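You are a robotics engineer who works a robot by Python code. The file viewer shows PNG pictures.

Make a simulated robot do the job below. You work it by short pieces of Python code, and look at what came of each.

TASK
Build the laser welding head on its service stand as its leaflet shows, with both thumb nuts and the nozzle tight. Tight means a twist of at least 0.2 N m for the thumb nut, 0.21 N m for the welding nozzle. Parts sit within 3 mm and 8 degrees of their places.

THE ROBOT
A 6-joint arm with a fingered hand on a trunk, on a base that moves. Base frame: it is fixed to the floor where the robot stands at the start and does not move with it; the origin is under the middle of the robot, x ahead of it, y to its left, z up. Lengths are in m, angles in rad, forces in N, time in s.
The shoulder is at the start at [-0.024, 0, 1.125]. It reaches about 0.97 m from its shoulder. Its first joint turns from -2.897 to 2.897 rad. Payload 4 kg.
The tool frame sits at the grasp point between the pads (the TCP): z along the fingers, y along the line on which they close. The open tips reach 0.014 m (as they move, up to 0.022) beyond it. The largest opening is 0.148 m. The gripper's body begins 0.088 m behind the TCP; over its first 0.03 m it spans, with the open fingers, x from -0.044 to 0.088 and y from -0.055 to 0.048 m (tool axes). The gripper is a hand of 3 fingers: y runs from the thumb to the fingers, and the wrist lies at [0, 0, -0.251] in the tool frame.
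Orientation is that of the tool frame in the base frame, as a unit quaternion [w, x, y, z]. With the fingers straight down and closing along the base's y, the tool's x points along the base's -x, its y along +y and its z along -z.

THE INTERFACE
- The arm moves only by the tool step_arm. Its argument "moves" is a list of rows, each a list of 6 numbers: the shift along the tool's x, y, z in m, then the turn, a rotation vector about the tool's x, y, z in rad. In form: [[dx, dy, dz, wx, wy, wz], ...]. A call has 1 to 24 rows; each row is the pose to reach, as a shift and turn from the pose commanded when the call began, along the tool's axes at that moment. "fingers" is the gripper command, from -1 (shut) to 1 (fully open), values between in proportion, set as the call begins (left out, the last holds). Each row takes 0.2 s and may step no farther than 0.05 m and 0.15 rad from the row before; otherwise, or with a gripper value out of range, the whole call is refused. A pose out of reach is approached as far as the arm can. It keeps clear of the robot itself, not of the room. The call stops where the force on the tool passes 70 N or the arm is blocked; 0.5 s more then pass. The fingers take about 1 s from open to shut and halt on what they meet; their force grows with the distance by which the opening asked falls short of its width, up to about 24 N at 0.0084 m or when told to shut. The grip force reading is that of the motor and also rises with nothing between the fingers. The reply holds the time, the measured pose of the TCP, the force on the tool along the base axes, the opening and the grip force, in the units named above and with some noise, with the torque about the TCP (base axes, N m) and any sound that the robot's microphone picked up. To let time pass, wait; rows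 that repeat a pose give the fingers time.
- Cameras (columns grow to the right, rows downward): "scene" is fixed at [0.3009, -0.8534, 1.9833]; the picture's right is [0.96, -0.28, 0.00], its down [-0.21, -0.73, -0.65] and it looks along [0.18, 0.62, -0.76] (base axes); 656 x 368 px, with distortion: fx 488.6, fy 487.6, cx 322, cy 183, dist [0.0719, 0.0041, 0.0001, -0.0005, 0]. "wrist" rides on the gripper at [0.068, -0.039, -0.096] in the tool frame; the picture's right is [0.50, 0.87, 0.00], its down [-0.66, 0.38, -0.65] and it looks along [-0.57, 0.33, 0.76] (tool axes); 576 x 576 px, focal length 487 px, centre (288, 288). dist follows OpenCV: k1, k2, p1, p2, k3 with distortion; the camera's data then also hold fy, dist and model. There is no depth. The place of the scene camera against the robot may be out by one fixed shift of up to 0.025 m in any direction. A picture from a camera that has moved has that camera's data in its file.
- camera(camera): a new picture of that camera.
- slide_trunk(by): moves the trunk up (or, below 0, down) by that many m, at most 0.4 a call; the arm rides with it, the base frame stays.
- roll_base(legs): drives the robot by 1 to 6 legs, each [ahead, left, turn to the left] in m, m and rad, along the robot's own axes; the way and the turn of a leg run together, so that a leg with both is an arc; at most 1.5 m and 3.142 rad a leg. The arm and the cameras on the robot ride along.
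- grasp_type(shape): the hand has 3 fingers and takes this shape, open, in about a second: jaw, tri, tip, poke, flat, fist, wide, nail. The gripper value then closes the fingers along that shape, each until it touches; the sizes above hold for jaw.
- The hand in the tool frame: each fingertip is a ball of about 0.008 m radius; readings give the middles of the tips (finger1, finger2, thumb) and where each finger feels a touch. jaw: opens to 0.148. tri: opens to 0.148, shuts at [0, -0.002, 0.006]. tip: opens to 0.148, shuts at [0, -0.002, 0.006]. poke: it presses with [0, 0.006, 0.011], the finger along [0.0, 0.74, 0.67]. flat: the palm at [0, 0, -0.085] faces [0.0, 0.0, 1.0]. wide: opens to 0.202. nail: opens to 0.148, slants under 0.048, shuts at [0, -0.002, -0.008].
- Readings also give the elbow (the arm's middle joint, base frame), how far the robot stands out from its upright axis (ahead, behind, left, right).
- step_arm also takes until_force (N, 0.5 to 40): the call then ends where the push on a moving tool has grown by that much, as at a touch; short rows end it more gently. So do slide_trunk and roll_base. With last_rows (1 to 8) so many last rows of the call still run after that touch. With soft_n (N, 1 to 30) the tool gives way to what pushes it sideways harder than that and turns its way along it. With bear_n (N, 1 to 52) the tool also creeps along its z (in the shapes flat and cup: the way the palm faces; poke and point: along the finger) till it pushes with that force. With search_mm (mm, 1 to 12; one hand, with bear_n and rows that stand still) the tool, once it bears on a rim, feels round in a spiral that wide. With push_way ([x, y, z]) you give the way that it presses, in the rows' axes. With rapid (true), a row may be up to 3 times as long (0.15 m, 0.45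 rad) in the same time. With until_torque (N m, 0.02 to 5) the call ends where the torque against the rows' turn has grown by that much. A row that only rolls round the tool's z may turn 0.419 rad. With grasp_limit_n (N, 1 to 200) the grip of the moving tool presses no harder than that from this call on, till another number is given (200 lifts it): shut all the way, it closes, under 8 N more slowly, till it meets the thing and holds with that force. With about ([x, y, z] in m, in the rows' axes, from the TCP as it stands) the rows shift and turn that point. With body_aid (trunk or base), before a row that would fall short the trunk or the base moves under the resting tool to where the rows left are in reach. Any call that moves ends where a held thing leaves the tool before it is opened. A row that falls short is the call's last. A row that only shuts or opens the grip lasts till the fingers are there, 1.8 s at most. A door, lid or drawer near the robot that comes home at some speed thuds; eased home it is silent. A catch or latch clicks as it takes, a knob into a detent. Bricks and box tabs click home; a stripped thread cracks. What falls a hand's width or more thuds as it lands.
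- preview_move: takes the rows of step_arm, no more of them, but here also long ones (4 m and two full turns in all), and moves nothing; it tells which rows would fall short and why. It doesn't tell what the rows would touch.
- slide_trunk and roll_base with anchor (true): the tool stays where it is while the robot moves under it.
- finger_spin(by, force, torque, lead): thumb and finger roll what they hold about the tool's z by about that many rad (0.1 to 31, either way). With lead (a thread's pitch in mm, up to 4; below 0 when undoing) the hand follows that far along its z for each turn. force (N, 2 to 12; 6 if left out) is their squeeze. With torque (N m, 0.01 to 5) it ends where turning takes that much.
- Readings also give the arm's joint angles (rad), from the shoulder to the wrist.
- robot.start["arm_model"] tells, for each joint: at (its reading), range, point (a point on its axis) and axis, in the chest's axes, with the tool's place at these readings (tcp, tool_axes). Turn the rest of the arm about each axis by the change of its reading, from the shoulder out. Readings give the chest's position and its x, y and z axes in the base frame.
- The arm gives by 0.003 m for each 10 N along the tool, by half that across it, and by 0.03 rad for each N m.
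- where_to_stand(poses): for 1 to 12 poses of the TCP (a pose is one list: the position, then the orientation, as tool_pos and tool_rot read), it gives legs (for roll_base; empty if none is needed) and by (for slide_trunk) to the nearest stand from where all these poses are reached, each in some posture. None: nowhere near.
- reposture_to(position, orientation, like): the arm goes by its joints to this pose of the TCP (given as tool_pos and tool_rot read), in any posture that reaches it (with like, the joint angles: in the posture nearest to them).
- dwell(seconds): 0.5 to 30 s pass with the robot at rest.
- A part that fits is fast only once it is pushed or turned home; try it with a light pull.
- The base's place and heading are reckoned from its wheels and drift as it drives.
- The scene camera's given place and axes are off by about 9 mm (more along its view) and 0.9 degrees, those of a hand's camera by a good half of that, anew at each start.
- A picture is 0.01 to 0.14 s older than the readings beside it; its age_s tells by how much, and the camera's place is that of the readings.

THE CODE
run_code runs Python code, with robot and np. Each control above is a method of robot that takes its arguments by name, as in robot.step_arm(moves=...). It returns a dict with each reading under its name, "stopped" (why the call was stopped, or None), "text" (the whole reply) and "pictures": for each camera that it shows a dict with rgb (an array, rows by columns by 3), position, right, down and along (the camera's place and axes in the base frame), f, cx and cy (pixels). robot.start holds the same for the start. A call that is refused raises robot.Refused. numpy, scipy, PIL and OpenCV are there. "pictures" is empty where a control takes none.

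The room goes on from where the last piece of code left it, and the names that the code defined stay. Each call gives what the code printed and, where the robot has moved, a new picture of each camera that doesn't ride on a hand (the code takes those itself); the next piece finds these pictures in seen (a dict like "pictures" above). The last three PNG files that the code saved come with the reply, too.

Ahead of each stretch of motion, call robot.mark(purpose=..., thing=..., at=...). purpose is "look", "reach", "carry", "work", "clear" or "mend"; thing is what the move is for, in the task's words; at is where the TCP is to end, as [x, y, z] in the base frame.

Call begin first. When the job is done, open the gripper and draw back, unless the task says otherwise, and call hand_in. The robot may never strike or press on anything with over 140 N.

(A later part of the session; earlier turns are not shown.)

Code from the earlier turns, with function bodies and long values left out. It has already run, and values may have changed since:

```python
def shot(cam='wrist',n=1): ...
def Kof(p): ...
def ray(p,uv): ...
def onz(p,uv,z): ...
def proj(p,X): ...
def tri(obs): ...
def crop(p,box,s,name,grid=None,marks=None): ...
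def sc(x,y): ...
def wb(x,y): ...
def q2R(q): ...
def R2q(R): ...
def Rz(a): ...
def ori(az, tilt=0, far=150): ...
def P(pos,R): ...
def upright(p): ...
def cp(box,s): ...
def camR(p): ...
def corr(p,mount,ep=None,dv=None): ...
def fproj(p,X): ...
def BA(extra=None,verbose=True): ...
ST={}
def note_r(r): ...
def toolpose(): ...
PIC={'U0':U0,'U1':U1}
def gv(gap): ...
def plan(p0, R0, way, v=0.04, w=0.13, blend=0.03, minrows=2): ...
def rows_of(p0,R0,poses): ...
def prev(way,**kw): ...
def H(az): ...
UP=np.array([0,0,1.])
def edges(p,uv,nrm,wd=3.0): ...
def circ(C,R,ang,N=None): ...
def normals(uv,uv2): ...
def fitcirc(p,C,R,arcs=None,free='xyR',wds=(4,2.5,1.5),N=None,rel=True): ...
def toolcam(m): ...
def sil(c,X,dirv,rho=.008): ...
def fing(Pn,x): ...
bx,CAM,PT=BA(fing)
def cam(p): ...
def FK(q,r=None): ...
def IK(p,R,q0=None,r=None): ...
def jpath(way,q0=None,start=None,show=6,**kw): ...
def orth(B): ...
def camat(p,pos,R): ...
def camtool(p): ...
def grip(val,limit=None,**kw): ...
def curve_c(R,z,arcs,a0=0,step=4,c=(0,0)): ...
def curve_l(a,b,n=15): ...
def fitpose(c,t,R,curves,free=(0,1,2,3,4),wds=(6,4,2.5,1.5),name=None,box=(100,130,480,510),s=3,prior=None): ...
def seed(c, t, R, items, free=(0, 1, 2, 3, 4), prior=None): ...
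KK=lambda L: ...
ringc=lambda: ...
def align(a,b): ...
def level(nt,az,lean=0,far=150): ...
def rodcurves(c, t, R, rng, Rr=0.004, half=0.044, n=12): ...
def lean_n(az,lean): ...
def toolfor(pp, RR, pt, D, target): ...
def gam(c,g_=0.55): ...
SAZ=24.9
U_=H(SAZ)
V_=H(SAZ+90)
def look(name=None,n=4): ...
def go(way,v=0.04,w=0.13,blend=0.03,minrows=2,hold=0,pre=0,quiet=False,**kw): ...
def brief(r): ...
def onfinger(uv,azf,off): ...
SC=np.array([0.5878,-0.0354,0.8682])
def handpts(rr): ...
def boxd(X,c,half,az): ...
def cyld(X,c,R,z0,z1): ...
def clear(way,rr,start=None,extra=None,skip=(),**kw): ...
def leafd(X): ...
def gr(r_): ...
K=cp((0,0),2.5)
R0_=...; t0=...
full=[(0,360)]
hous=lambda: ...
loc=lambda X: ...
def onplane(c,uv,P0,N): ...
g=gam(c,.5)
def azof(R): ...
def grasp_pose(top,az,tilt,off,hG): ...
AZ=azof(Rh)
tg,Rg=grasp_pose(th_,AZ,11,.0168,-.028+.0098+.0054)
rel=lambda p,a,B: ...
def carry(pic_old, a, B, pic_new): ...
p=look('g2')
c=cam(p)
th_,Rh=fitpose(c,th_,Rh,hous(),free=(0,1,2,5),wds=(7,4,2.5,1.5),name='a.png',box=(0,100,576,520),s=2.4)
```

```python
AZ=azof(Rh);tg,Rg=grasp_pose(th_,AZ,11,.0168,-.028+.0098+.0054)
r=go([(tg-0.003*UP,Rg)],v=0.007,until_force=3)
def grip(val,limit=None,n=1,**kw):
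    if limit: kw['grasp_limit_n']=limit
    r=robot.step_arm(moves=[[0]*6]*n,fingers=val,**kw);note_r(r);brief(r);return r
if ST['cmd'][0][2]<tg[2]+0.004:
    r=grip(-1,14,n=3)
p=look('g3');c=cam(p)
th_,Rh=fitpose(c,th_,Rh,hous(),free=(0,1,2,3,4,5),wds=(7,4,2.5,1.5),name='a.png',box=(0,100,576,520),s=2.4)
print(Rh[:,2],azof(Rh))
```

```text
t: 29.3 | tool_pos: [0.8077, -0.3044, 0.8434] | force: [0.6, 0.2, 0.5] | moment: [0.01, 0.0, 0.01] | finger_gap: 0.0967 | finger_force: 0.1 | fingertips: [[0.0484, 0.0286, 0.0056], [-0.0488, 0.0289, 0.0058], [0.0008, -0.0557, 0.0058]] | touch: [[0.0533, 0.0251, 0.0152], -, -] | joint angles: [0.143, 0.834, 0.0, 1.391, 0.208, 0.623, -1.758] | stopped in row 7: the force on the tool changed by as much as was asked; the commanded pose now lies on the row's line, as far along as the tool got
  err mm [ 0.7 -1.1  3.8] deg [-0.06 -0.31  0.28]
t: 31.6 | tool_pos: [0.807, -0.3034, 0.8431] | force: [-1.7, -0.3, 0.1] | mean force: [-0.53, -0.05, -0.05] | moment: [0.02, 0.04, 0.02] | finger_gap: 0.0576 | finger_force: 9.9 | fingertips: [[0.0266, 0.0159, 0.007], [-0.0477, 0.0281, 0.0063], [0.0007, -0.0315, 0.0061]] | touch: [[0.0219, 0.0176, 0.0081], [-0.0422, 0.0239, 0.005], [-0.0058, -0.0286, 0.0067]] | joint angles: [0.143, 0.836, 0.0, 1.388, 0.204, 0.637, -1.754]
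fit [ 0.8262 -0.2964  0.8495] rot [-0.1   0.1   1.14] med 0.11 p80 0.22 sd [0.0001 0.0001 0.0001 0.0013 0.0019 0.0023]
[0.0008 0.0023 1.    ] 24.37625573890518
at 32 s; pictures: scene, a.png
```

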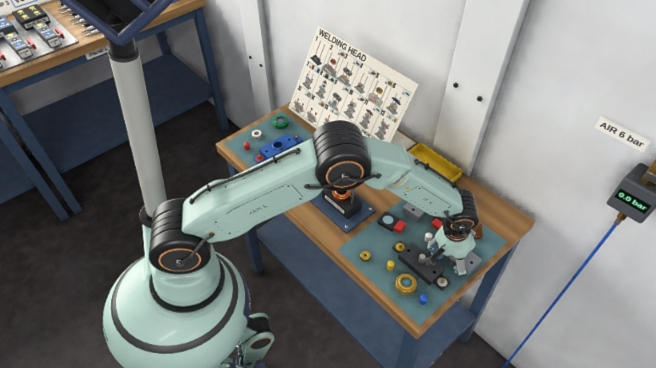

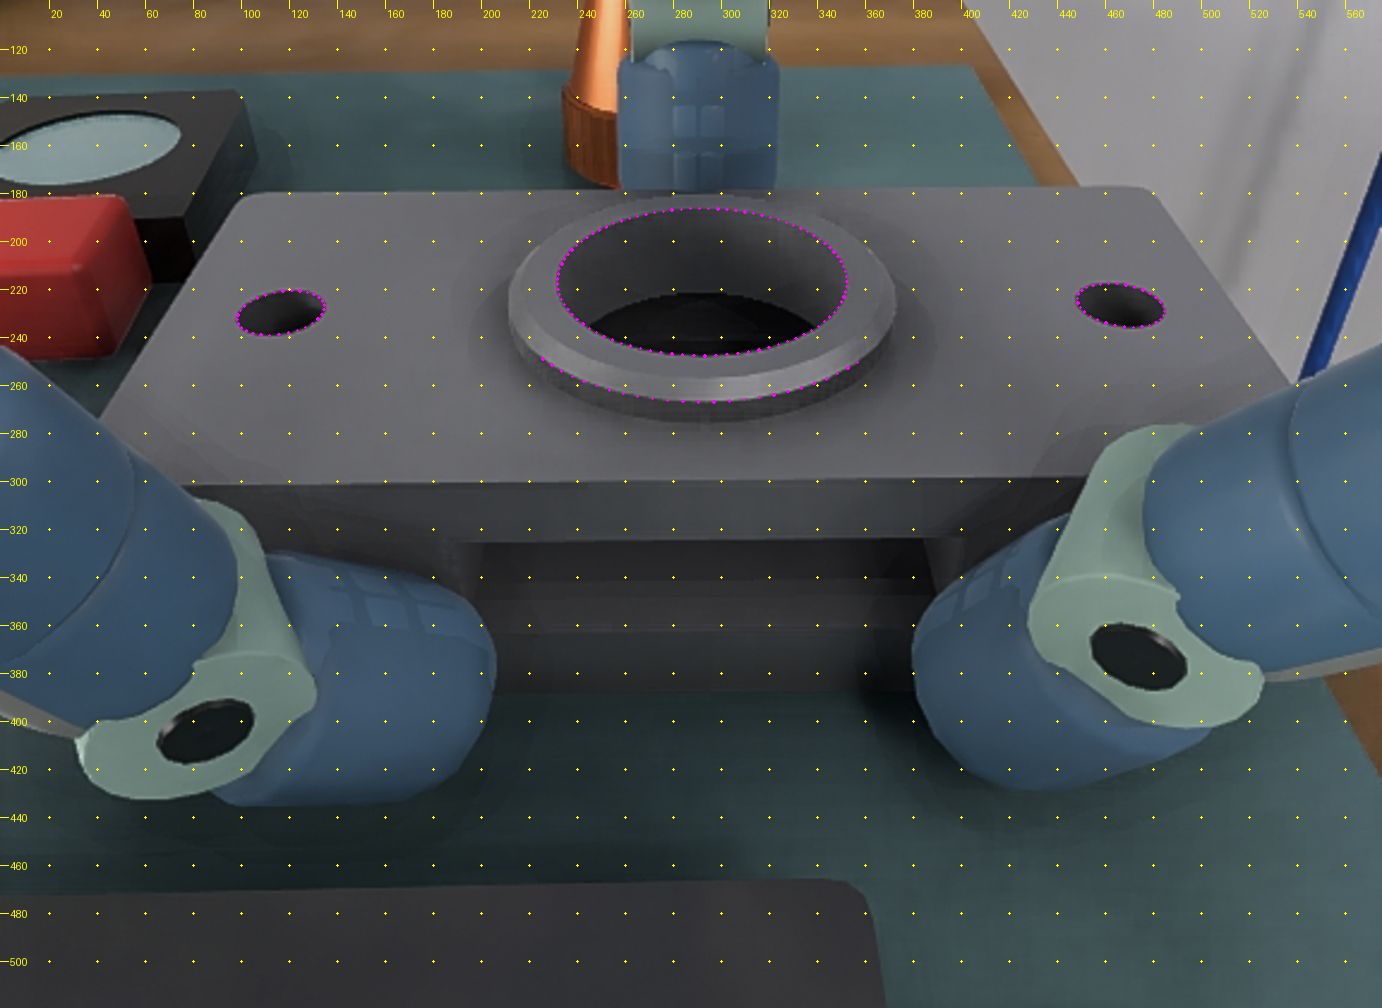

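```python
robot.mark(purpose='carry',thing='grey window housing',at=[0.571,-0.043,0.904])
p0,R0=ST['cmd']
r=go([(p0+0.045*UP,R0)],v=0.015,grasp_limit_n=10)
p=look('g4');c=cam(p)
a,B=carry(PIC['g3'],th_,Rh,p)
th_,Rh=fitpose(c,a,B,hous(),free=(0,1,2,3,4,5),wds=(7,4,2.5,1.5),name='a.png',box=(0,100,576,520),s=2.4)
print(Rh[:,2],azof(Rh),rel(p,th_,Rh)[0])
```

```text
t: 32.9 | tool_pos: [0.807, -0.3041, 0.8873] | force: [-0.3, -0.4, -3.7] | moment: [-0.01, 0.06, 0.0] | finger_gap: 0.0507 | finger_force: 10.1 | fingertips: [[0.0191, 0.0062, 0.0038], [-0.0465, 0.0268, 0.006], [-0.0005, -0.0237, 0.0048]] | touch: [[0.0149, 0.0076, 0.0022], [-0.0421, 0.0254, 0.0052], [-0.0045, -0.0227, 0.0056]] | joint angles: [0.145, 0.759, 0.0, 1.391, 0.187, 0.709, -1.733]
  err mm [-0.5  0.3 -0.4] deg [ 0.05  0.07 -0.11]
fit [ 0.826  -0.2967  0.8931] rot [ 0.35 -1.72  2.92] med 0.12 p80 0.23 sd [0.0001 0.0001 0.0001 0.0013 0.0021 0.0022]
[-0.0223 -0.0172  0.9996] 27.184531735044107 [-0.0189  0.0102 -0.0018]
at 33 s; pictures: scene, a.png
```

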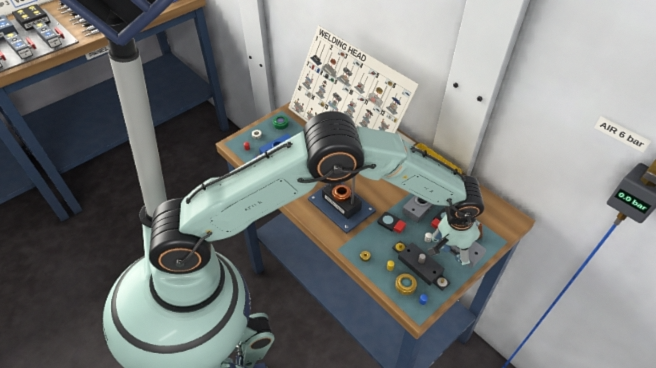

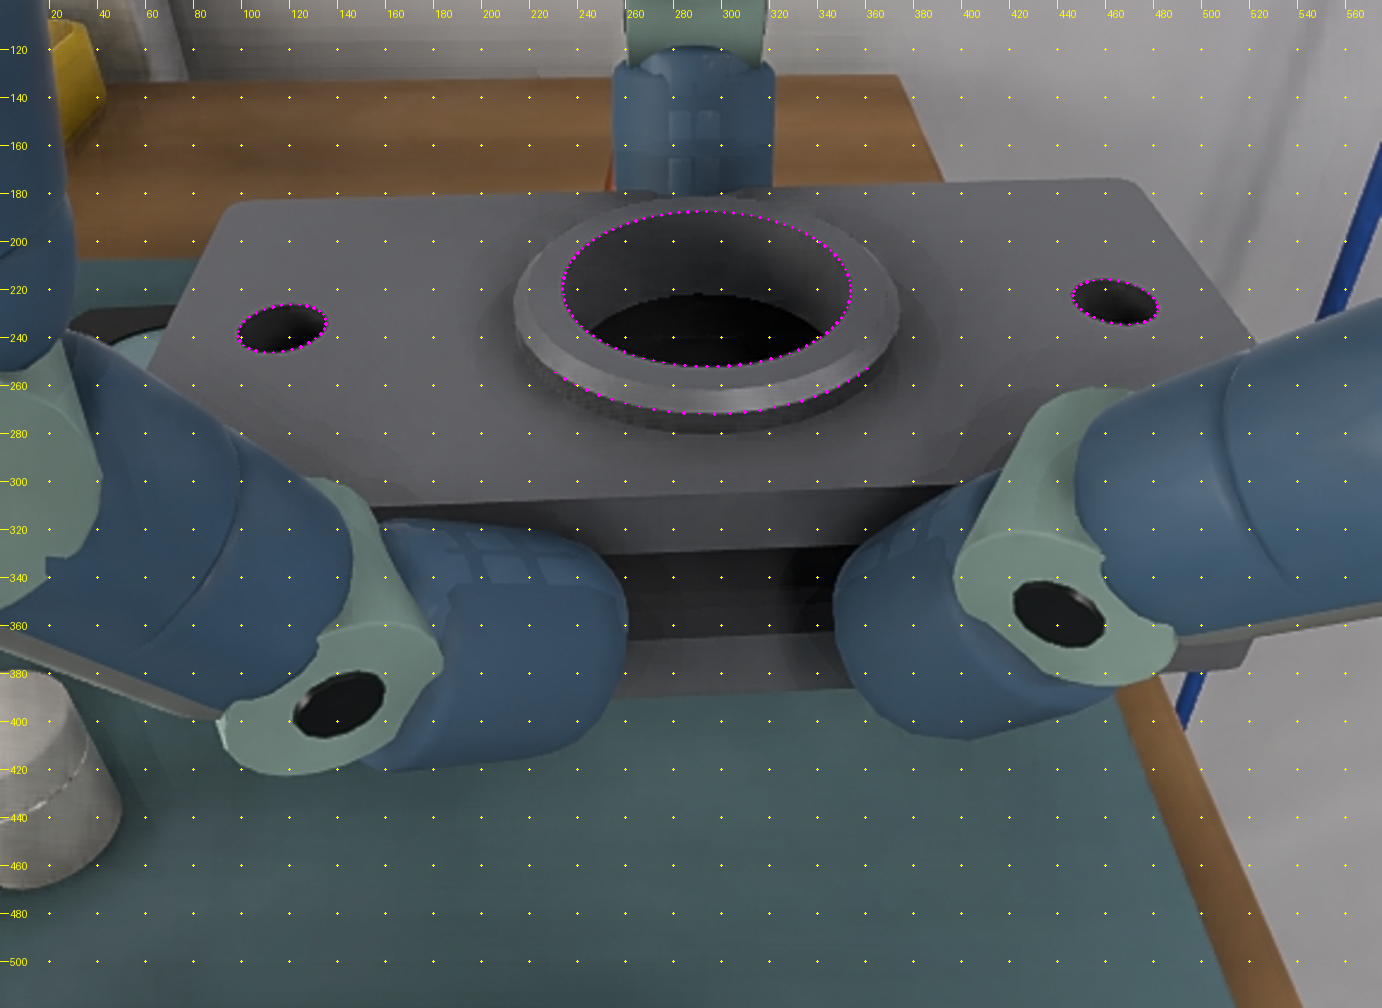

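```python
def partto(pic,a,B,ta,tB):
    pp,RR=camtool(pic);D=tB@B.T;return ta+D@(pp-a),D@RR
def boxpts(hx,hy,z0,z1):
    return np.array([[x,y,z] for x in np.linspace(-hx,hx,5) for y in np.linspace(-hy,hy,9) for z in(z0,z1)])
ZR=1.0795
t_,R_=rel(p,th_,Rh);ex=t_+boxpts(.028,.056,-.028,0)@R_.T
a,B=partto(p,th_,Rh,SC*[1,1,0]+(ZR+.028+.04)*UP-.02*U_,Rz(SAZ))
p0,R0=ST['cmd']
way=[(np.array([0.72,-0.25,1.07]),B),(a-0.09*V_+0.003*UP,B),(a,B)]
clear(way,[.022,.054,.024],extra=ex,v=.033,blend=.06);jpath(way,v=.033,blend=.06)
r=go(way,v=.033,blend=.06)
p=look('g5');c=cam(p)
a,B=carry(PIC['g4'],th_,Rh,p)
th_,Rh=fitpose(c,a,B,hous(),free=(0,1,2,3,4,5),wds=(9,6,4,2.5,1.5),name='a.png',box=(0,0,576,576),s=2.4)
print(Rh[:,2],azof(Rh),rel(p,th_,Rh)[0])
```

```text
{'rodL': (40, 'part', 17.0), 'rodR': (31, 'part', 12.5)}
rows 17 bad 0 min|j5| 0.71 max step [0.09 0.07 0.   0.05 0.03 0.04 0.1 ] end [-0.51 -0.08  0.    1.95 -0.11  0.99 -0.86]
t: 36.8 | tool_pos: [0.5479, -0.0502, 1.1405] | force: [-0.2, 1.0, -3.8] | moment: [-0.01, 0.05, 0.0] | finger_gap: 0.0512 | finger_force: 9.7 | fingertips: [[0.0191, 0.0062, 0.0038], [-0.0465, 0.0268, 0.006], [-0.0005, -0.0237, 0.0048]] | touch: [[0.015, 0.0096, 0.0034], [-0.042, 0.0239, 0.0053], [-0.0055, -0.0233, 0.0066]] | joint angles: [-0.524, -0.079, 0.0, 1.963, -0.115, 0.983, -0.843]
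  err mm [-1.7  1.3 -1.5] deg [ 0.   -0.21 -0.46]
fit [ 0.569  -0.0425  1.1466] rot [-1.19 -0.22 -0.96] med 0.11 p80 0.23 sd [0.0001 0.     0.0001 0.0013 0.0019 0.0021]
[-0.0157  0.0174  0.9997] 23.485296764975995 [-0.0191  0.0104 -0.0018]
at 37 s; pictures: scene, a.png
```

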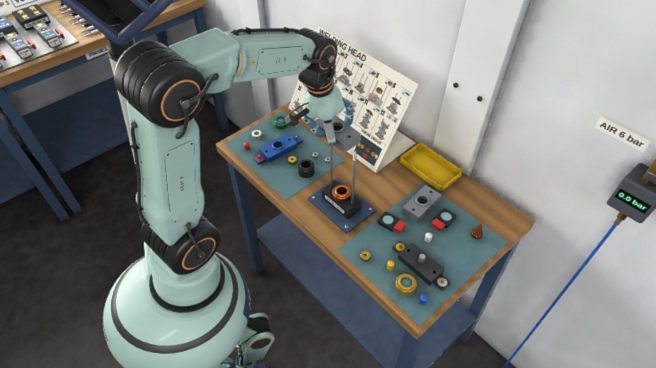

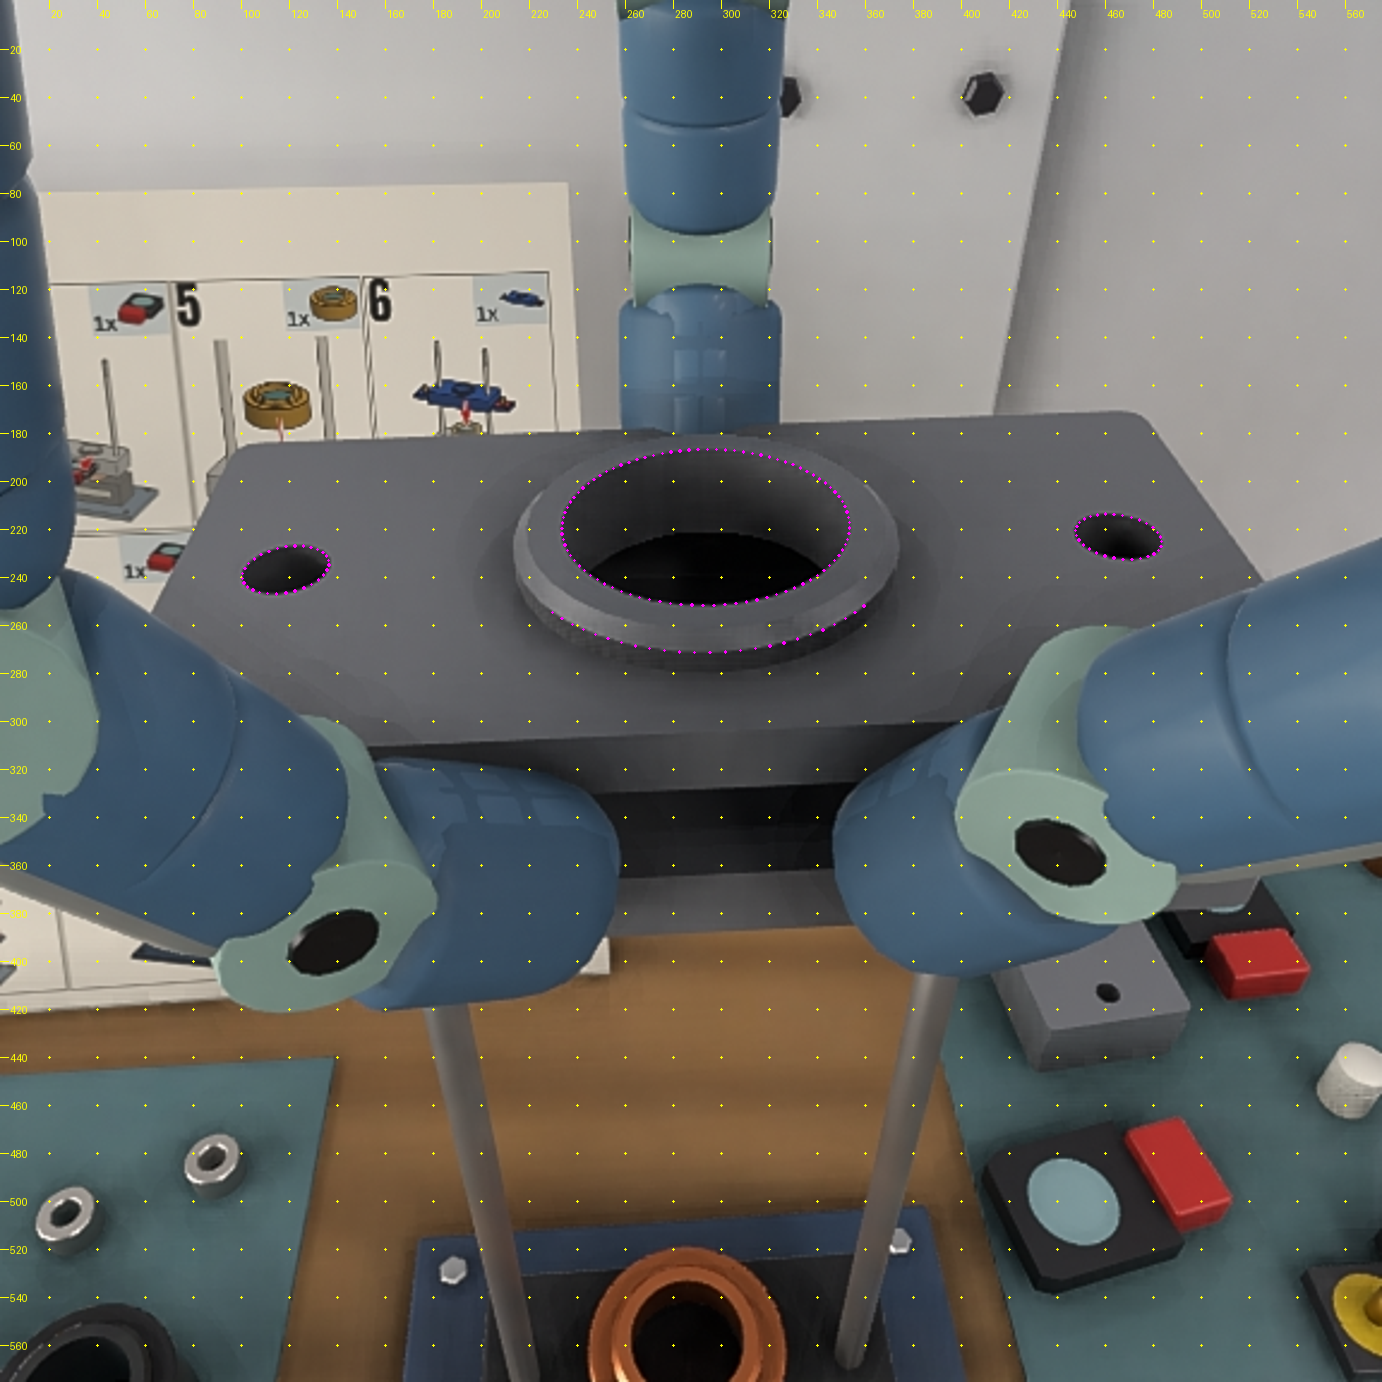

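```python
K=cp((0,0),2.4)
def zrange(c,t,R,sgn,y0,y1):
    zs=np.linspace(0,.2,201);uv=fproj(c,t+(np.outer(zs,UP)+[0,sgn*.044,0])@R.T);ok=(uv[:,1]>y0)&(uv[:,1]<y1)&(uv[:,0]>12)&(uv[:,0]<564);return zs[ok].min(),zs[ok].max()
t0,R0_=seed(c,SC,Rz(SAZ),[('l',[0,.044,0],[0,.044,.2],KK([(447,1020),(522,1370)])),('l',[0,-.044,0],[0,-.044,.2],KK([(934,990),(851,1350)])),(.0148,.0185,KK([(687,1280),(631,1340),(742,1340)]))],free=(0,1,2,5))
print(t0,azof(R0_))
def standcur(c,t,R,yl,yr,Rr_=.0039):
    return rodcurves(c,t,R,{1:[(*zrange(c,t,R,1,*y),(1,-1)) for y in yl],-1:[(*zrange(c,t,R,-1,*y),(1,-1)) for y in yr]},Rr_,n=40)
cur=standcur(c,t0,R0_,[(428,568)],[(414,560)])+[curve_c(.0148,.0185,[(-100,100)]),curve_c(.0259,.0139,[(-90,90)])]
for fr in [(0,1,2,5),(0,1,2,3,4,5)]:
    ts,Rs=fitpose(c,t0,R0_,cur,free=fr,wds=(3,2,1.5),name='a.png',box=(130,390,430,576),s=5)
    print('tips mid',ts+Rs@[0,0,.2113],azof(Rs),Rs[:,2])
```

```text
seed rms 0.42
[ 0.5881 -0.0337  0.87  ] 22.191984139132945
fit [ 0.5884 -0.0339  0.869 ] rot [0.   0.   1.13] med 0.12 p80 0.23 sd [0.0001 0.0001 0.0003 0.0049]
tips mid [ 0.5884 -0.0339  1.0803] 23.32304224830803 [0. 0. 1.]
fit [ 0.5882 -0.034   0.8695] rot [0.13 0.19 1.5 ] med 0.09 p80 0.2 sd [0.0002 0.0001 0.0004 0.0009 0.0025 0.0056]
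tips mid [ 0.589  -0.0341  1.0808] 23.691883309093537 [ 0.0039 -0.0008  1.    ]
at 37 s; pictures: a.png
```

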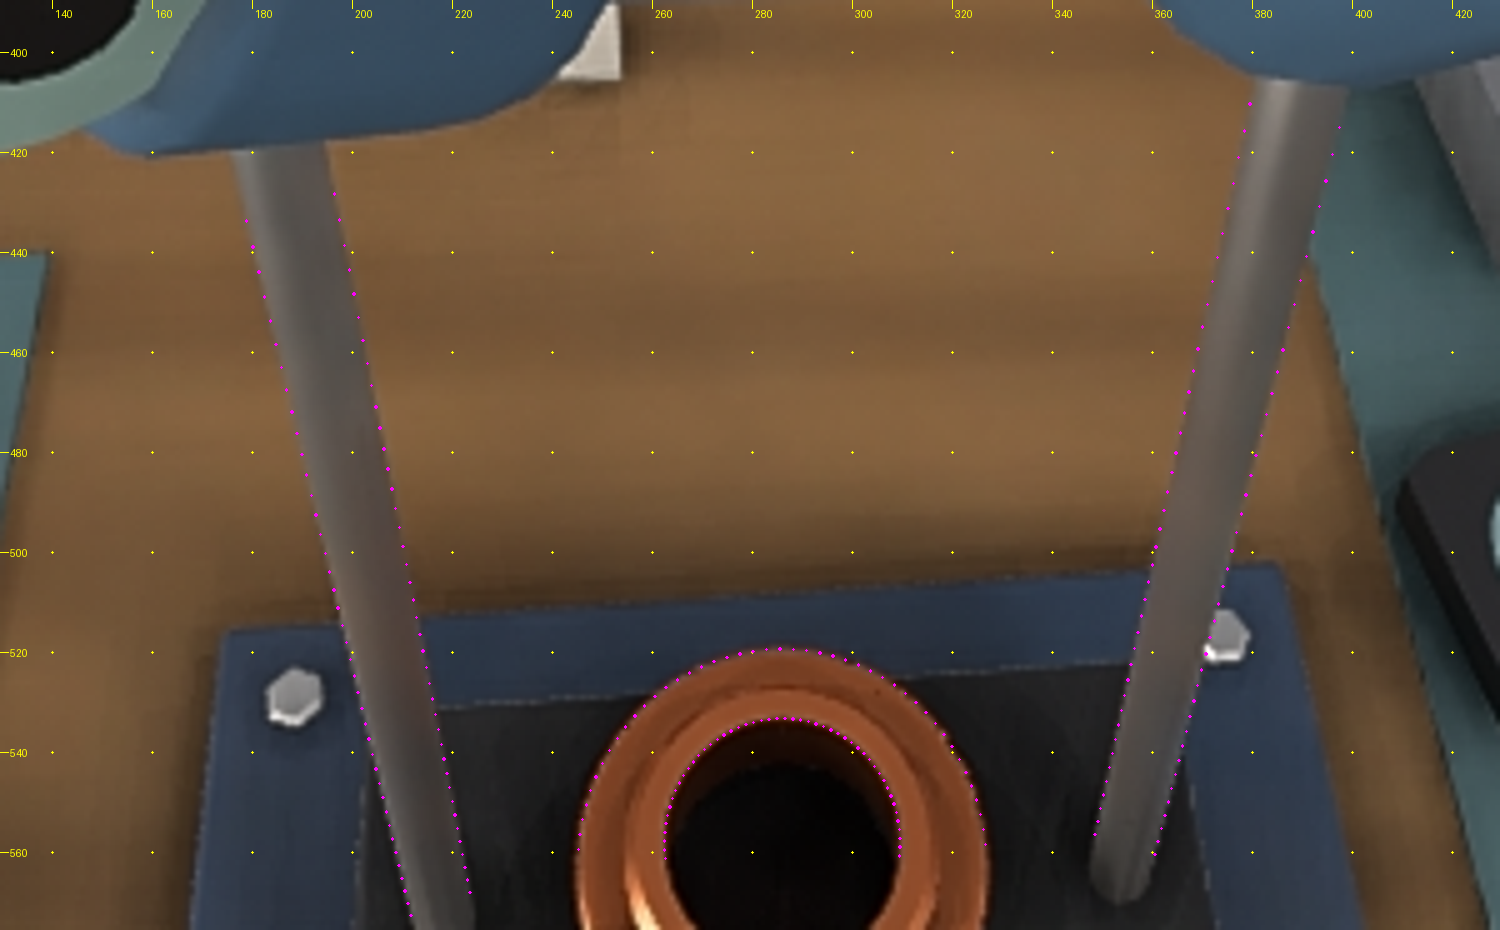

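```python
e1,e2=onz(c,cp((130,390),5)(230,630),.827),onz(c,cp((130,390),5)(1275,563),.827);d=e1-e2;print('plate az',np.degrees(np.arctan2(d[1],d[0]))-90)
ts,Rs=fitpose(c,t0,Rz(SAZ),cur,free=(0,1,2,3,4),wds=(3,2,1.5));tipm=ts+Rs@[0,0,.2113];print(tipm,Rs[:,2])
tipm=(tipm*2+np.array([0.5884,-0.0339,1.0803]))/3
a,B=partto(p,th_,Rh,tipm+.028*UP,Rz(SAZ))
r=go([(a+.02*UP,B),(a+0.006*UP,B)],v=.013,blend=.01)
r=go([(a-0.016*UP,B)],v=.004,until_force=3)
p=look('g6');c=cam(p)
a_,B_=carry(PIC['g5'],th_,Rh,p)
th_,Rh=fitpose(c,a_,B_,hous(),free=(0,1,2,3,4,5),wds=(9,6,4,2.5,1.5),name='a.png',box=(0,0,576,576),s=2.4)
print(Rh[:,2],azof(Rh),rel(p,th_,Rh)[0])
```

```text
plate az 24.701863191999536
fit [ 0.5882 -0.0341  0.8695] rot [0.25 0.08 0.  ] med 0.12 p80 0.26 sd [0.0002 0.0001 0.0006 0.0009 0.0031]
[ 0.5888 -0.0348  1.0808] [ 0.003  -0.0033  1.    ]
t: 38.2 | tool_pos: [0.5685, -0.0413, 1.1103] | force: [-0.9, 0.5, -2.6] | moment: [-0.02, 0.08, -0.04] | finger_gap: 0.0517 | finger_force: 9.5 | fingertips: [[0.0191, 0.0062, 0.0038], [-0.0465, 0.0268, 0.006], [-0.0005, -0.0237, 0.0048]] | touch: [[0.015, 0.0093, 0.003], [-0.0412, 0.0239, 0.0047], [-0.0045, -0.0223, 0.0061]] | joint angles: [-0.492, 0.009, 0.0, 1.951, -0.08, 0.904, -0.909]
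  err mm [0.5 0.3 0.1] deg [-0.09 -0.22  0.24]
t: 40.2 | tool_pos: [0.5689, -0.0418, 1.0866] | force: [-1.0, -0.7, -2.6] | moment: [-0.05, 0.06, -0.02] | finger_gap: 0.0515 | finger_force: 10.2 | fingertips: [[0.0191, 0.0062, 0.0038], [-0.0465, 0.0268, 0.006], [-0.0005, -0.0237, 0.0048]] | touch: [[0.0154, 0.0094, 0.002], [-0.0424, 0.0235, 0.0048], [-0.0057, -0.0237, 0.0079]] | joint angles: [-0.489, 0.031, 0.0, 1.991, -0.084, 0.843, -0.906]
  err mm [-0.3 -0.1  0.2] deg [-0.06 -0.3   0.18]
fit [ 0.588  -0.0354  1.0946] rot [-0.05  0.27  0.4 ] med 0.1 p80 0.26 sd [0.0001 0.     0.0001 0.0013 0.0018 0.0021]
[-0.0013  0.004   1.    ] 25.479515796539744 [-0.0191  0.0103 -0.002 ]
at 40 s; pictures: scene, a.png
```

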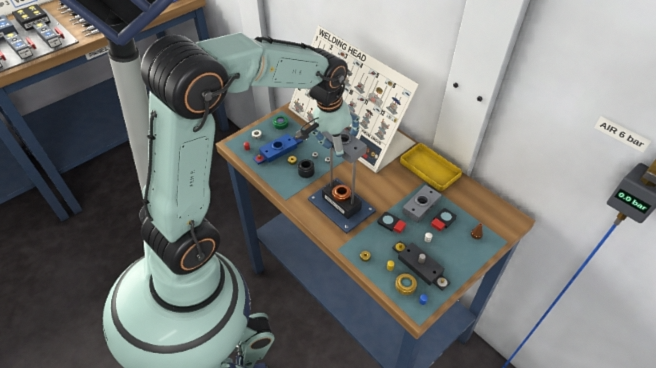

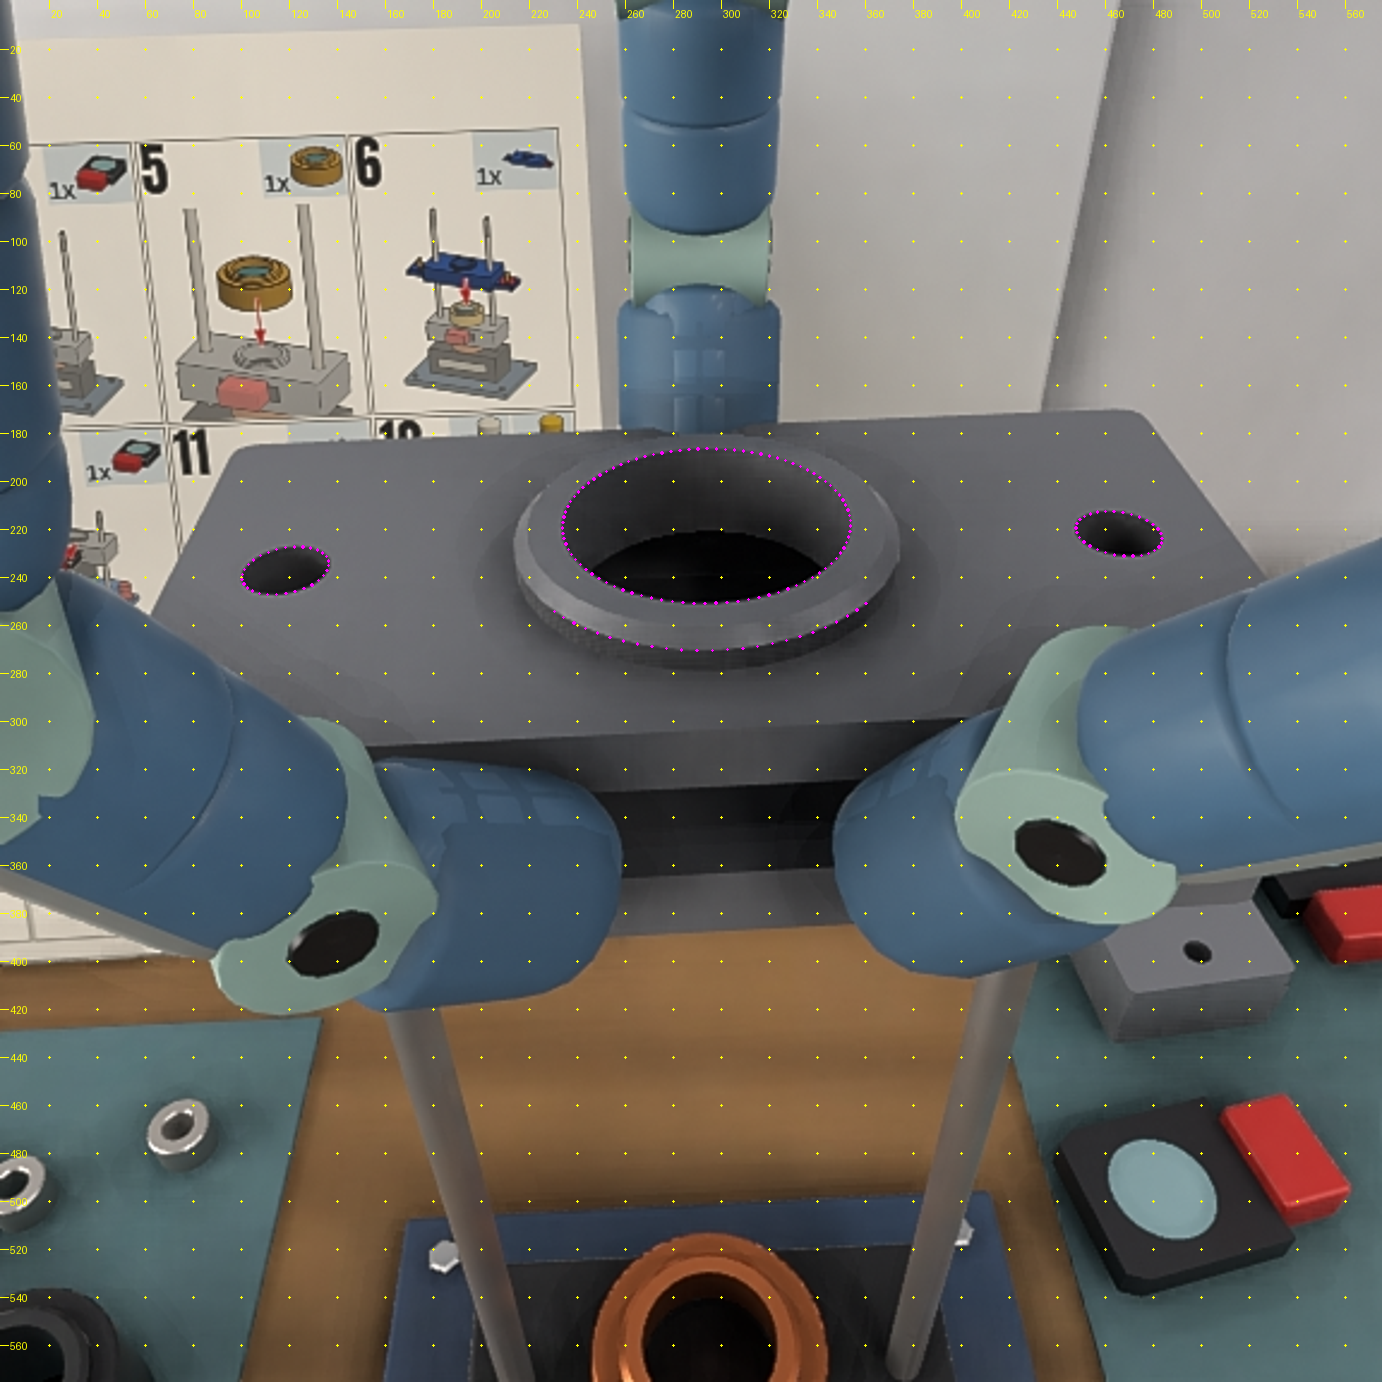

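```python
p0,R0=ST['cmd'];dz=th_[2]-(SC[2]+.042)
clear([(p0-dz*UP,R0)],[.021,.054,.024])
r=go([(p0-(dz+.004)*UP,R0)],v=.012,until_force=7)
p=look('g7');c=cam(p)
a_,B_=carry(PIC['g6'],th_,Rh,p)
th_,Rh=fitpose(c,a_,B_,hous()[:1]+hous()[3:]+[curve_l([.0277,.02,0],[.0277,.035,0]),curve_l([.0277,-.02,0],[.0277,-.035,0]),curve_l([-.028,.02,0],[-.028,-.02,0])],free=(0,1,2,3,4,5),wds=(9,6,4,2.5,1.5),name='a.png',box=(0,0,576,576),s=2.4)
print(Rh[:,2],azof(Rh),rel(p,th_,Rh)[0],th_-SC)
```

```text
{'rodL': (3, 'palm', 4.0), 'rodR': (6, 'palm', 3.75), 'base': (20, 'th0', 7.0)}
t: 48.5 | tool_pos: [0.5675, -0.0424, 0.9071] | force: [-1.0, -0.3, -0.4] | moment: [0.04, 0.1, -0.01] | finger_gap: 0.0508 | finger_force: 9.5 | fingertips: [[0.0191, 0.0067, 0.0035], [-0.0471, 0.0265, 0.0064], [-0.0005, -0.0237, 0.0048]] | touch: [[0.0162, 0.0094, 0.0052], [-0.0423, 0.0243, 0.0055], [-0.0052, -0.0228, 0.0087]] | joint angles: [-0.461, 0.361, 0.0, 2.166, -0.162, 0.337, -0.838] | stopped in row 18: the force on the tool changed by as much as was asked; the commanded pose now lies on the row's line, as far along as the tool got
  err mm [-0.3  1.   5.8] deg [0.06 0.02 0.06]
fit [ 0.5875 -0.0343  0.913 ] rot [-0.64 -0.1  -0.18] med 0.12 p80 0.22 sd [0.0002 0.0001 0.0002 0.0027 0.0022 0.0053]
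[-0.0072  0.0122  0.9999] 25.361790881963753 [-0.019   0.0105 -0.0026] [-0.0003  0.0011  0.0448]
at 48 s; pictures: scene, a.png
```

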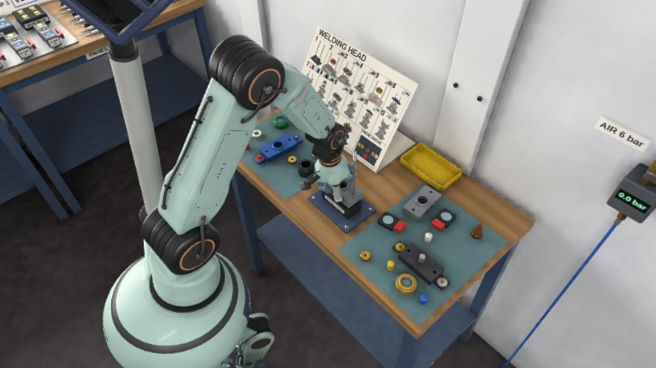

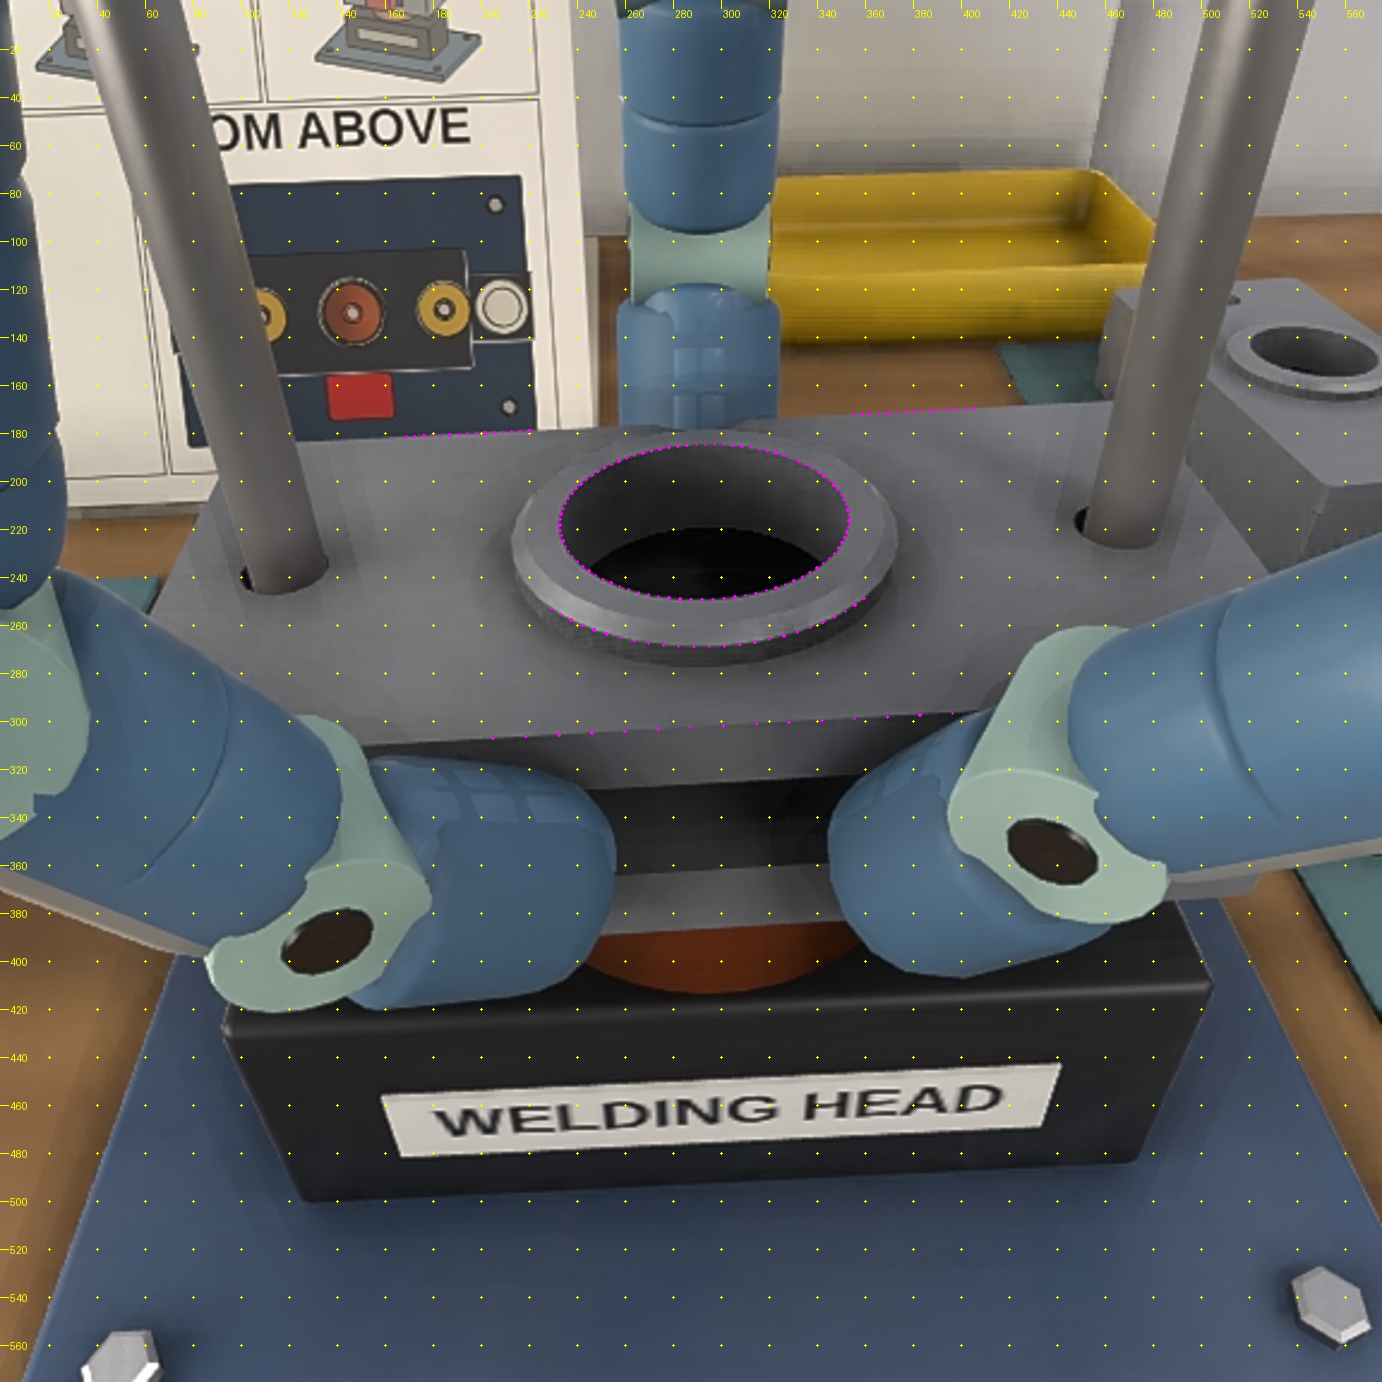

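```python
K=cp((0,0),2.4)
t0,R0_=seed(c,SC,Rz(SAZ),[('p',[-.027,.055,-.0005],K(223,1033)),('p',[-.027,-.055,-.0005],K(1212,986)),('l',[0,.044,0],[0,.044,.2],KK([(279,540),(112,0)])),('l',[0,-.044,0],[0,-.044,.2],KK([(1127,500),(1255,0)]))],free=(0,1,2,5))
cur=standcur(c,t0,R0_,[(70,215)],[(10,200)])+[curve_l([-.0265,-.045,-.0005],[-.0265,.045,-.0005],30)]
ts,Rs=fitpose(gam(c),t0,R0_,cur,free=(0,1,2,5),wds=(4,2,1.5))
print(azof(Rs),Rz(SAZ).T@(th_-ts))
```

```text
seed rms 1.22
fit [ 0.5879 -0.0345  0.8699] rot [ 0.    0.   -0.47] med 0.18 p80 0.36 sd [0.     0.0001 0.0001 0.0023]
24.834099780534583 [-0.0003  0.0003  0.043 ]
at 48 s; pictures: none, as the robot has not moved
```

```python
p0,R0=ST['cmd']
way=[(p0+0.003*U_*0+0.024*UP,R0),(p0+0.03*UP-0.075*U_,R0)]
robot.mark(purpose='clear',thing='grey window housing',at=way[-1][0].tolist())
clear(way,.058,blend=.008)
r=grip(gr(.058))
r=go(way,v=.022,blend=.008)
p=look('g8',6);c=cam(p)
crop(p,(0,0,576,576),2.4,'a.png',grid=20)
crop(PIC['g6'],(420,370,576,560),7,'b.png',grid=10)
```

```text
{'rodL': (3, 'palm', 0.0), 'rodR': (6, 'palm', 0.0), 'base': (25, 'f10', 0.0)}
t: 50.3 | tool_pos: [0.5685, -0.0425, 0.9053] | force: [-1.1, 0.0, 0.2] | mean force: [-0.35, -0.47, 0.22] | moment: [0.01, 0.0, 0.03] | finger_gap: 0.1021 | finger_force: 0.0 | fingertips: [[0.0498, 0.0286, 0.006], [-0.0513, 0.0278, 0.0059], [-0.0004, -0.0576, 0.0061]] | joint angles: [-0.461, 0.363, 0.0, 2.168, -0.168, 0.333, -0.833]
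t: 52.0 | tool_pos: [0.5004, -0.0742, 0.9351] | force: [0.7, 0.2, 0.3] | moment: [0.01, 0.0, -0.03] | finger_gap: 0.1018 | finger_force: 0.0 | fingertips: [[0.0498, 0.0286, 0.006], [-0.0513, 0.0278, 0.0059], [-0.0004, -0.0576, 0.0061]] | joint angles: [-0.469, 0.161, 0.0, 2.396, -0.19, 0.305, -0.801]
  err mm [ 0.9 -0.1 -1.9] deg [ 0.01 -0.23  0.08]
at 52 s; pictures: scene, a.png, b.png
```

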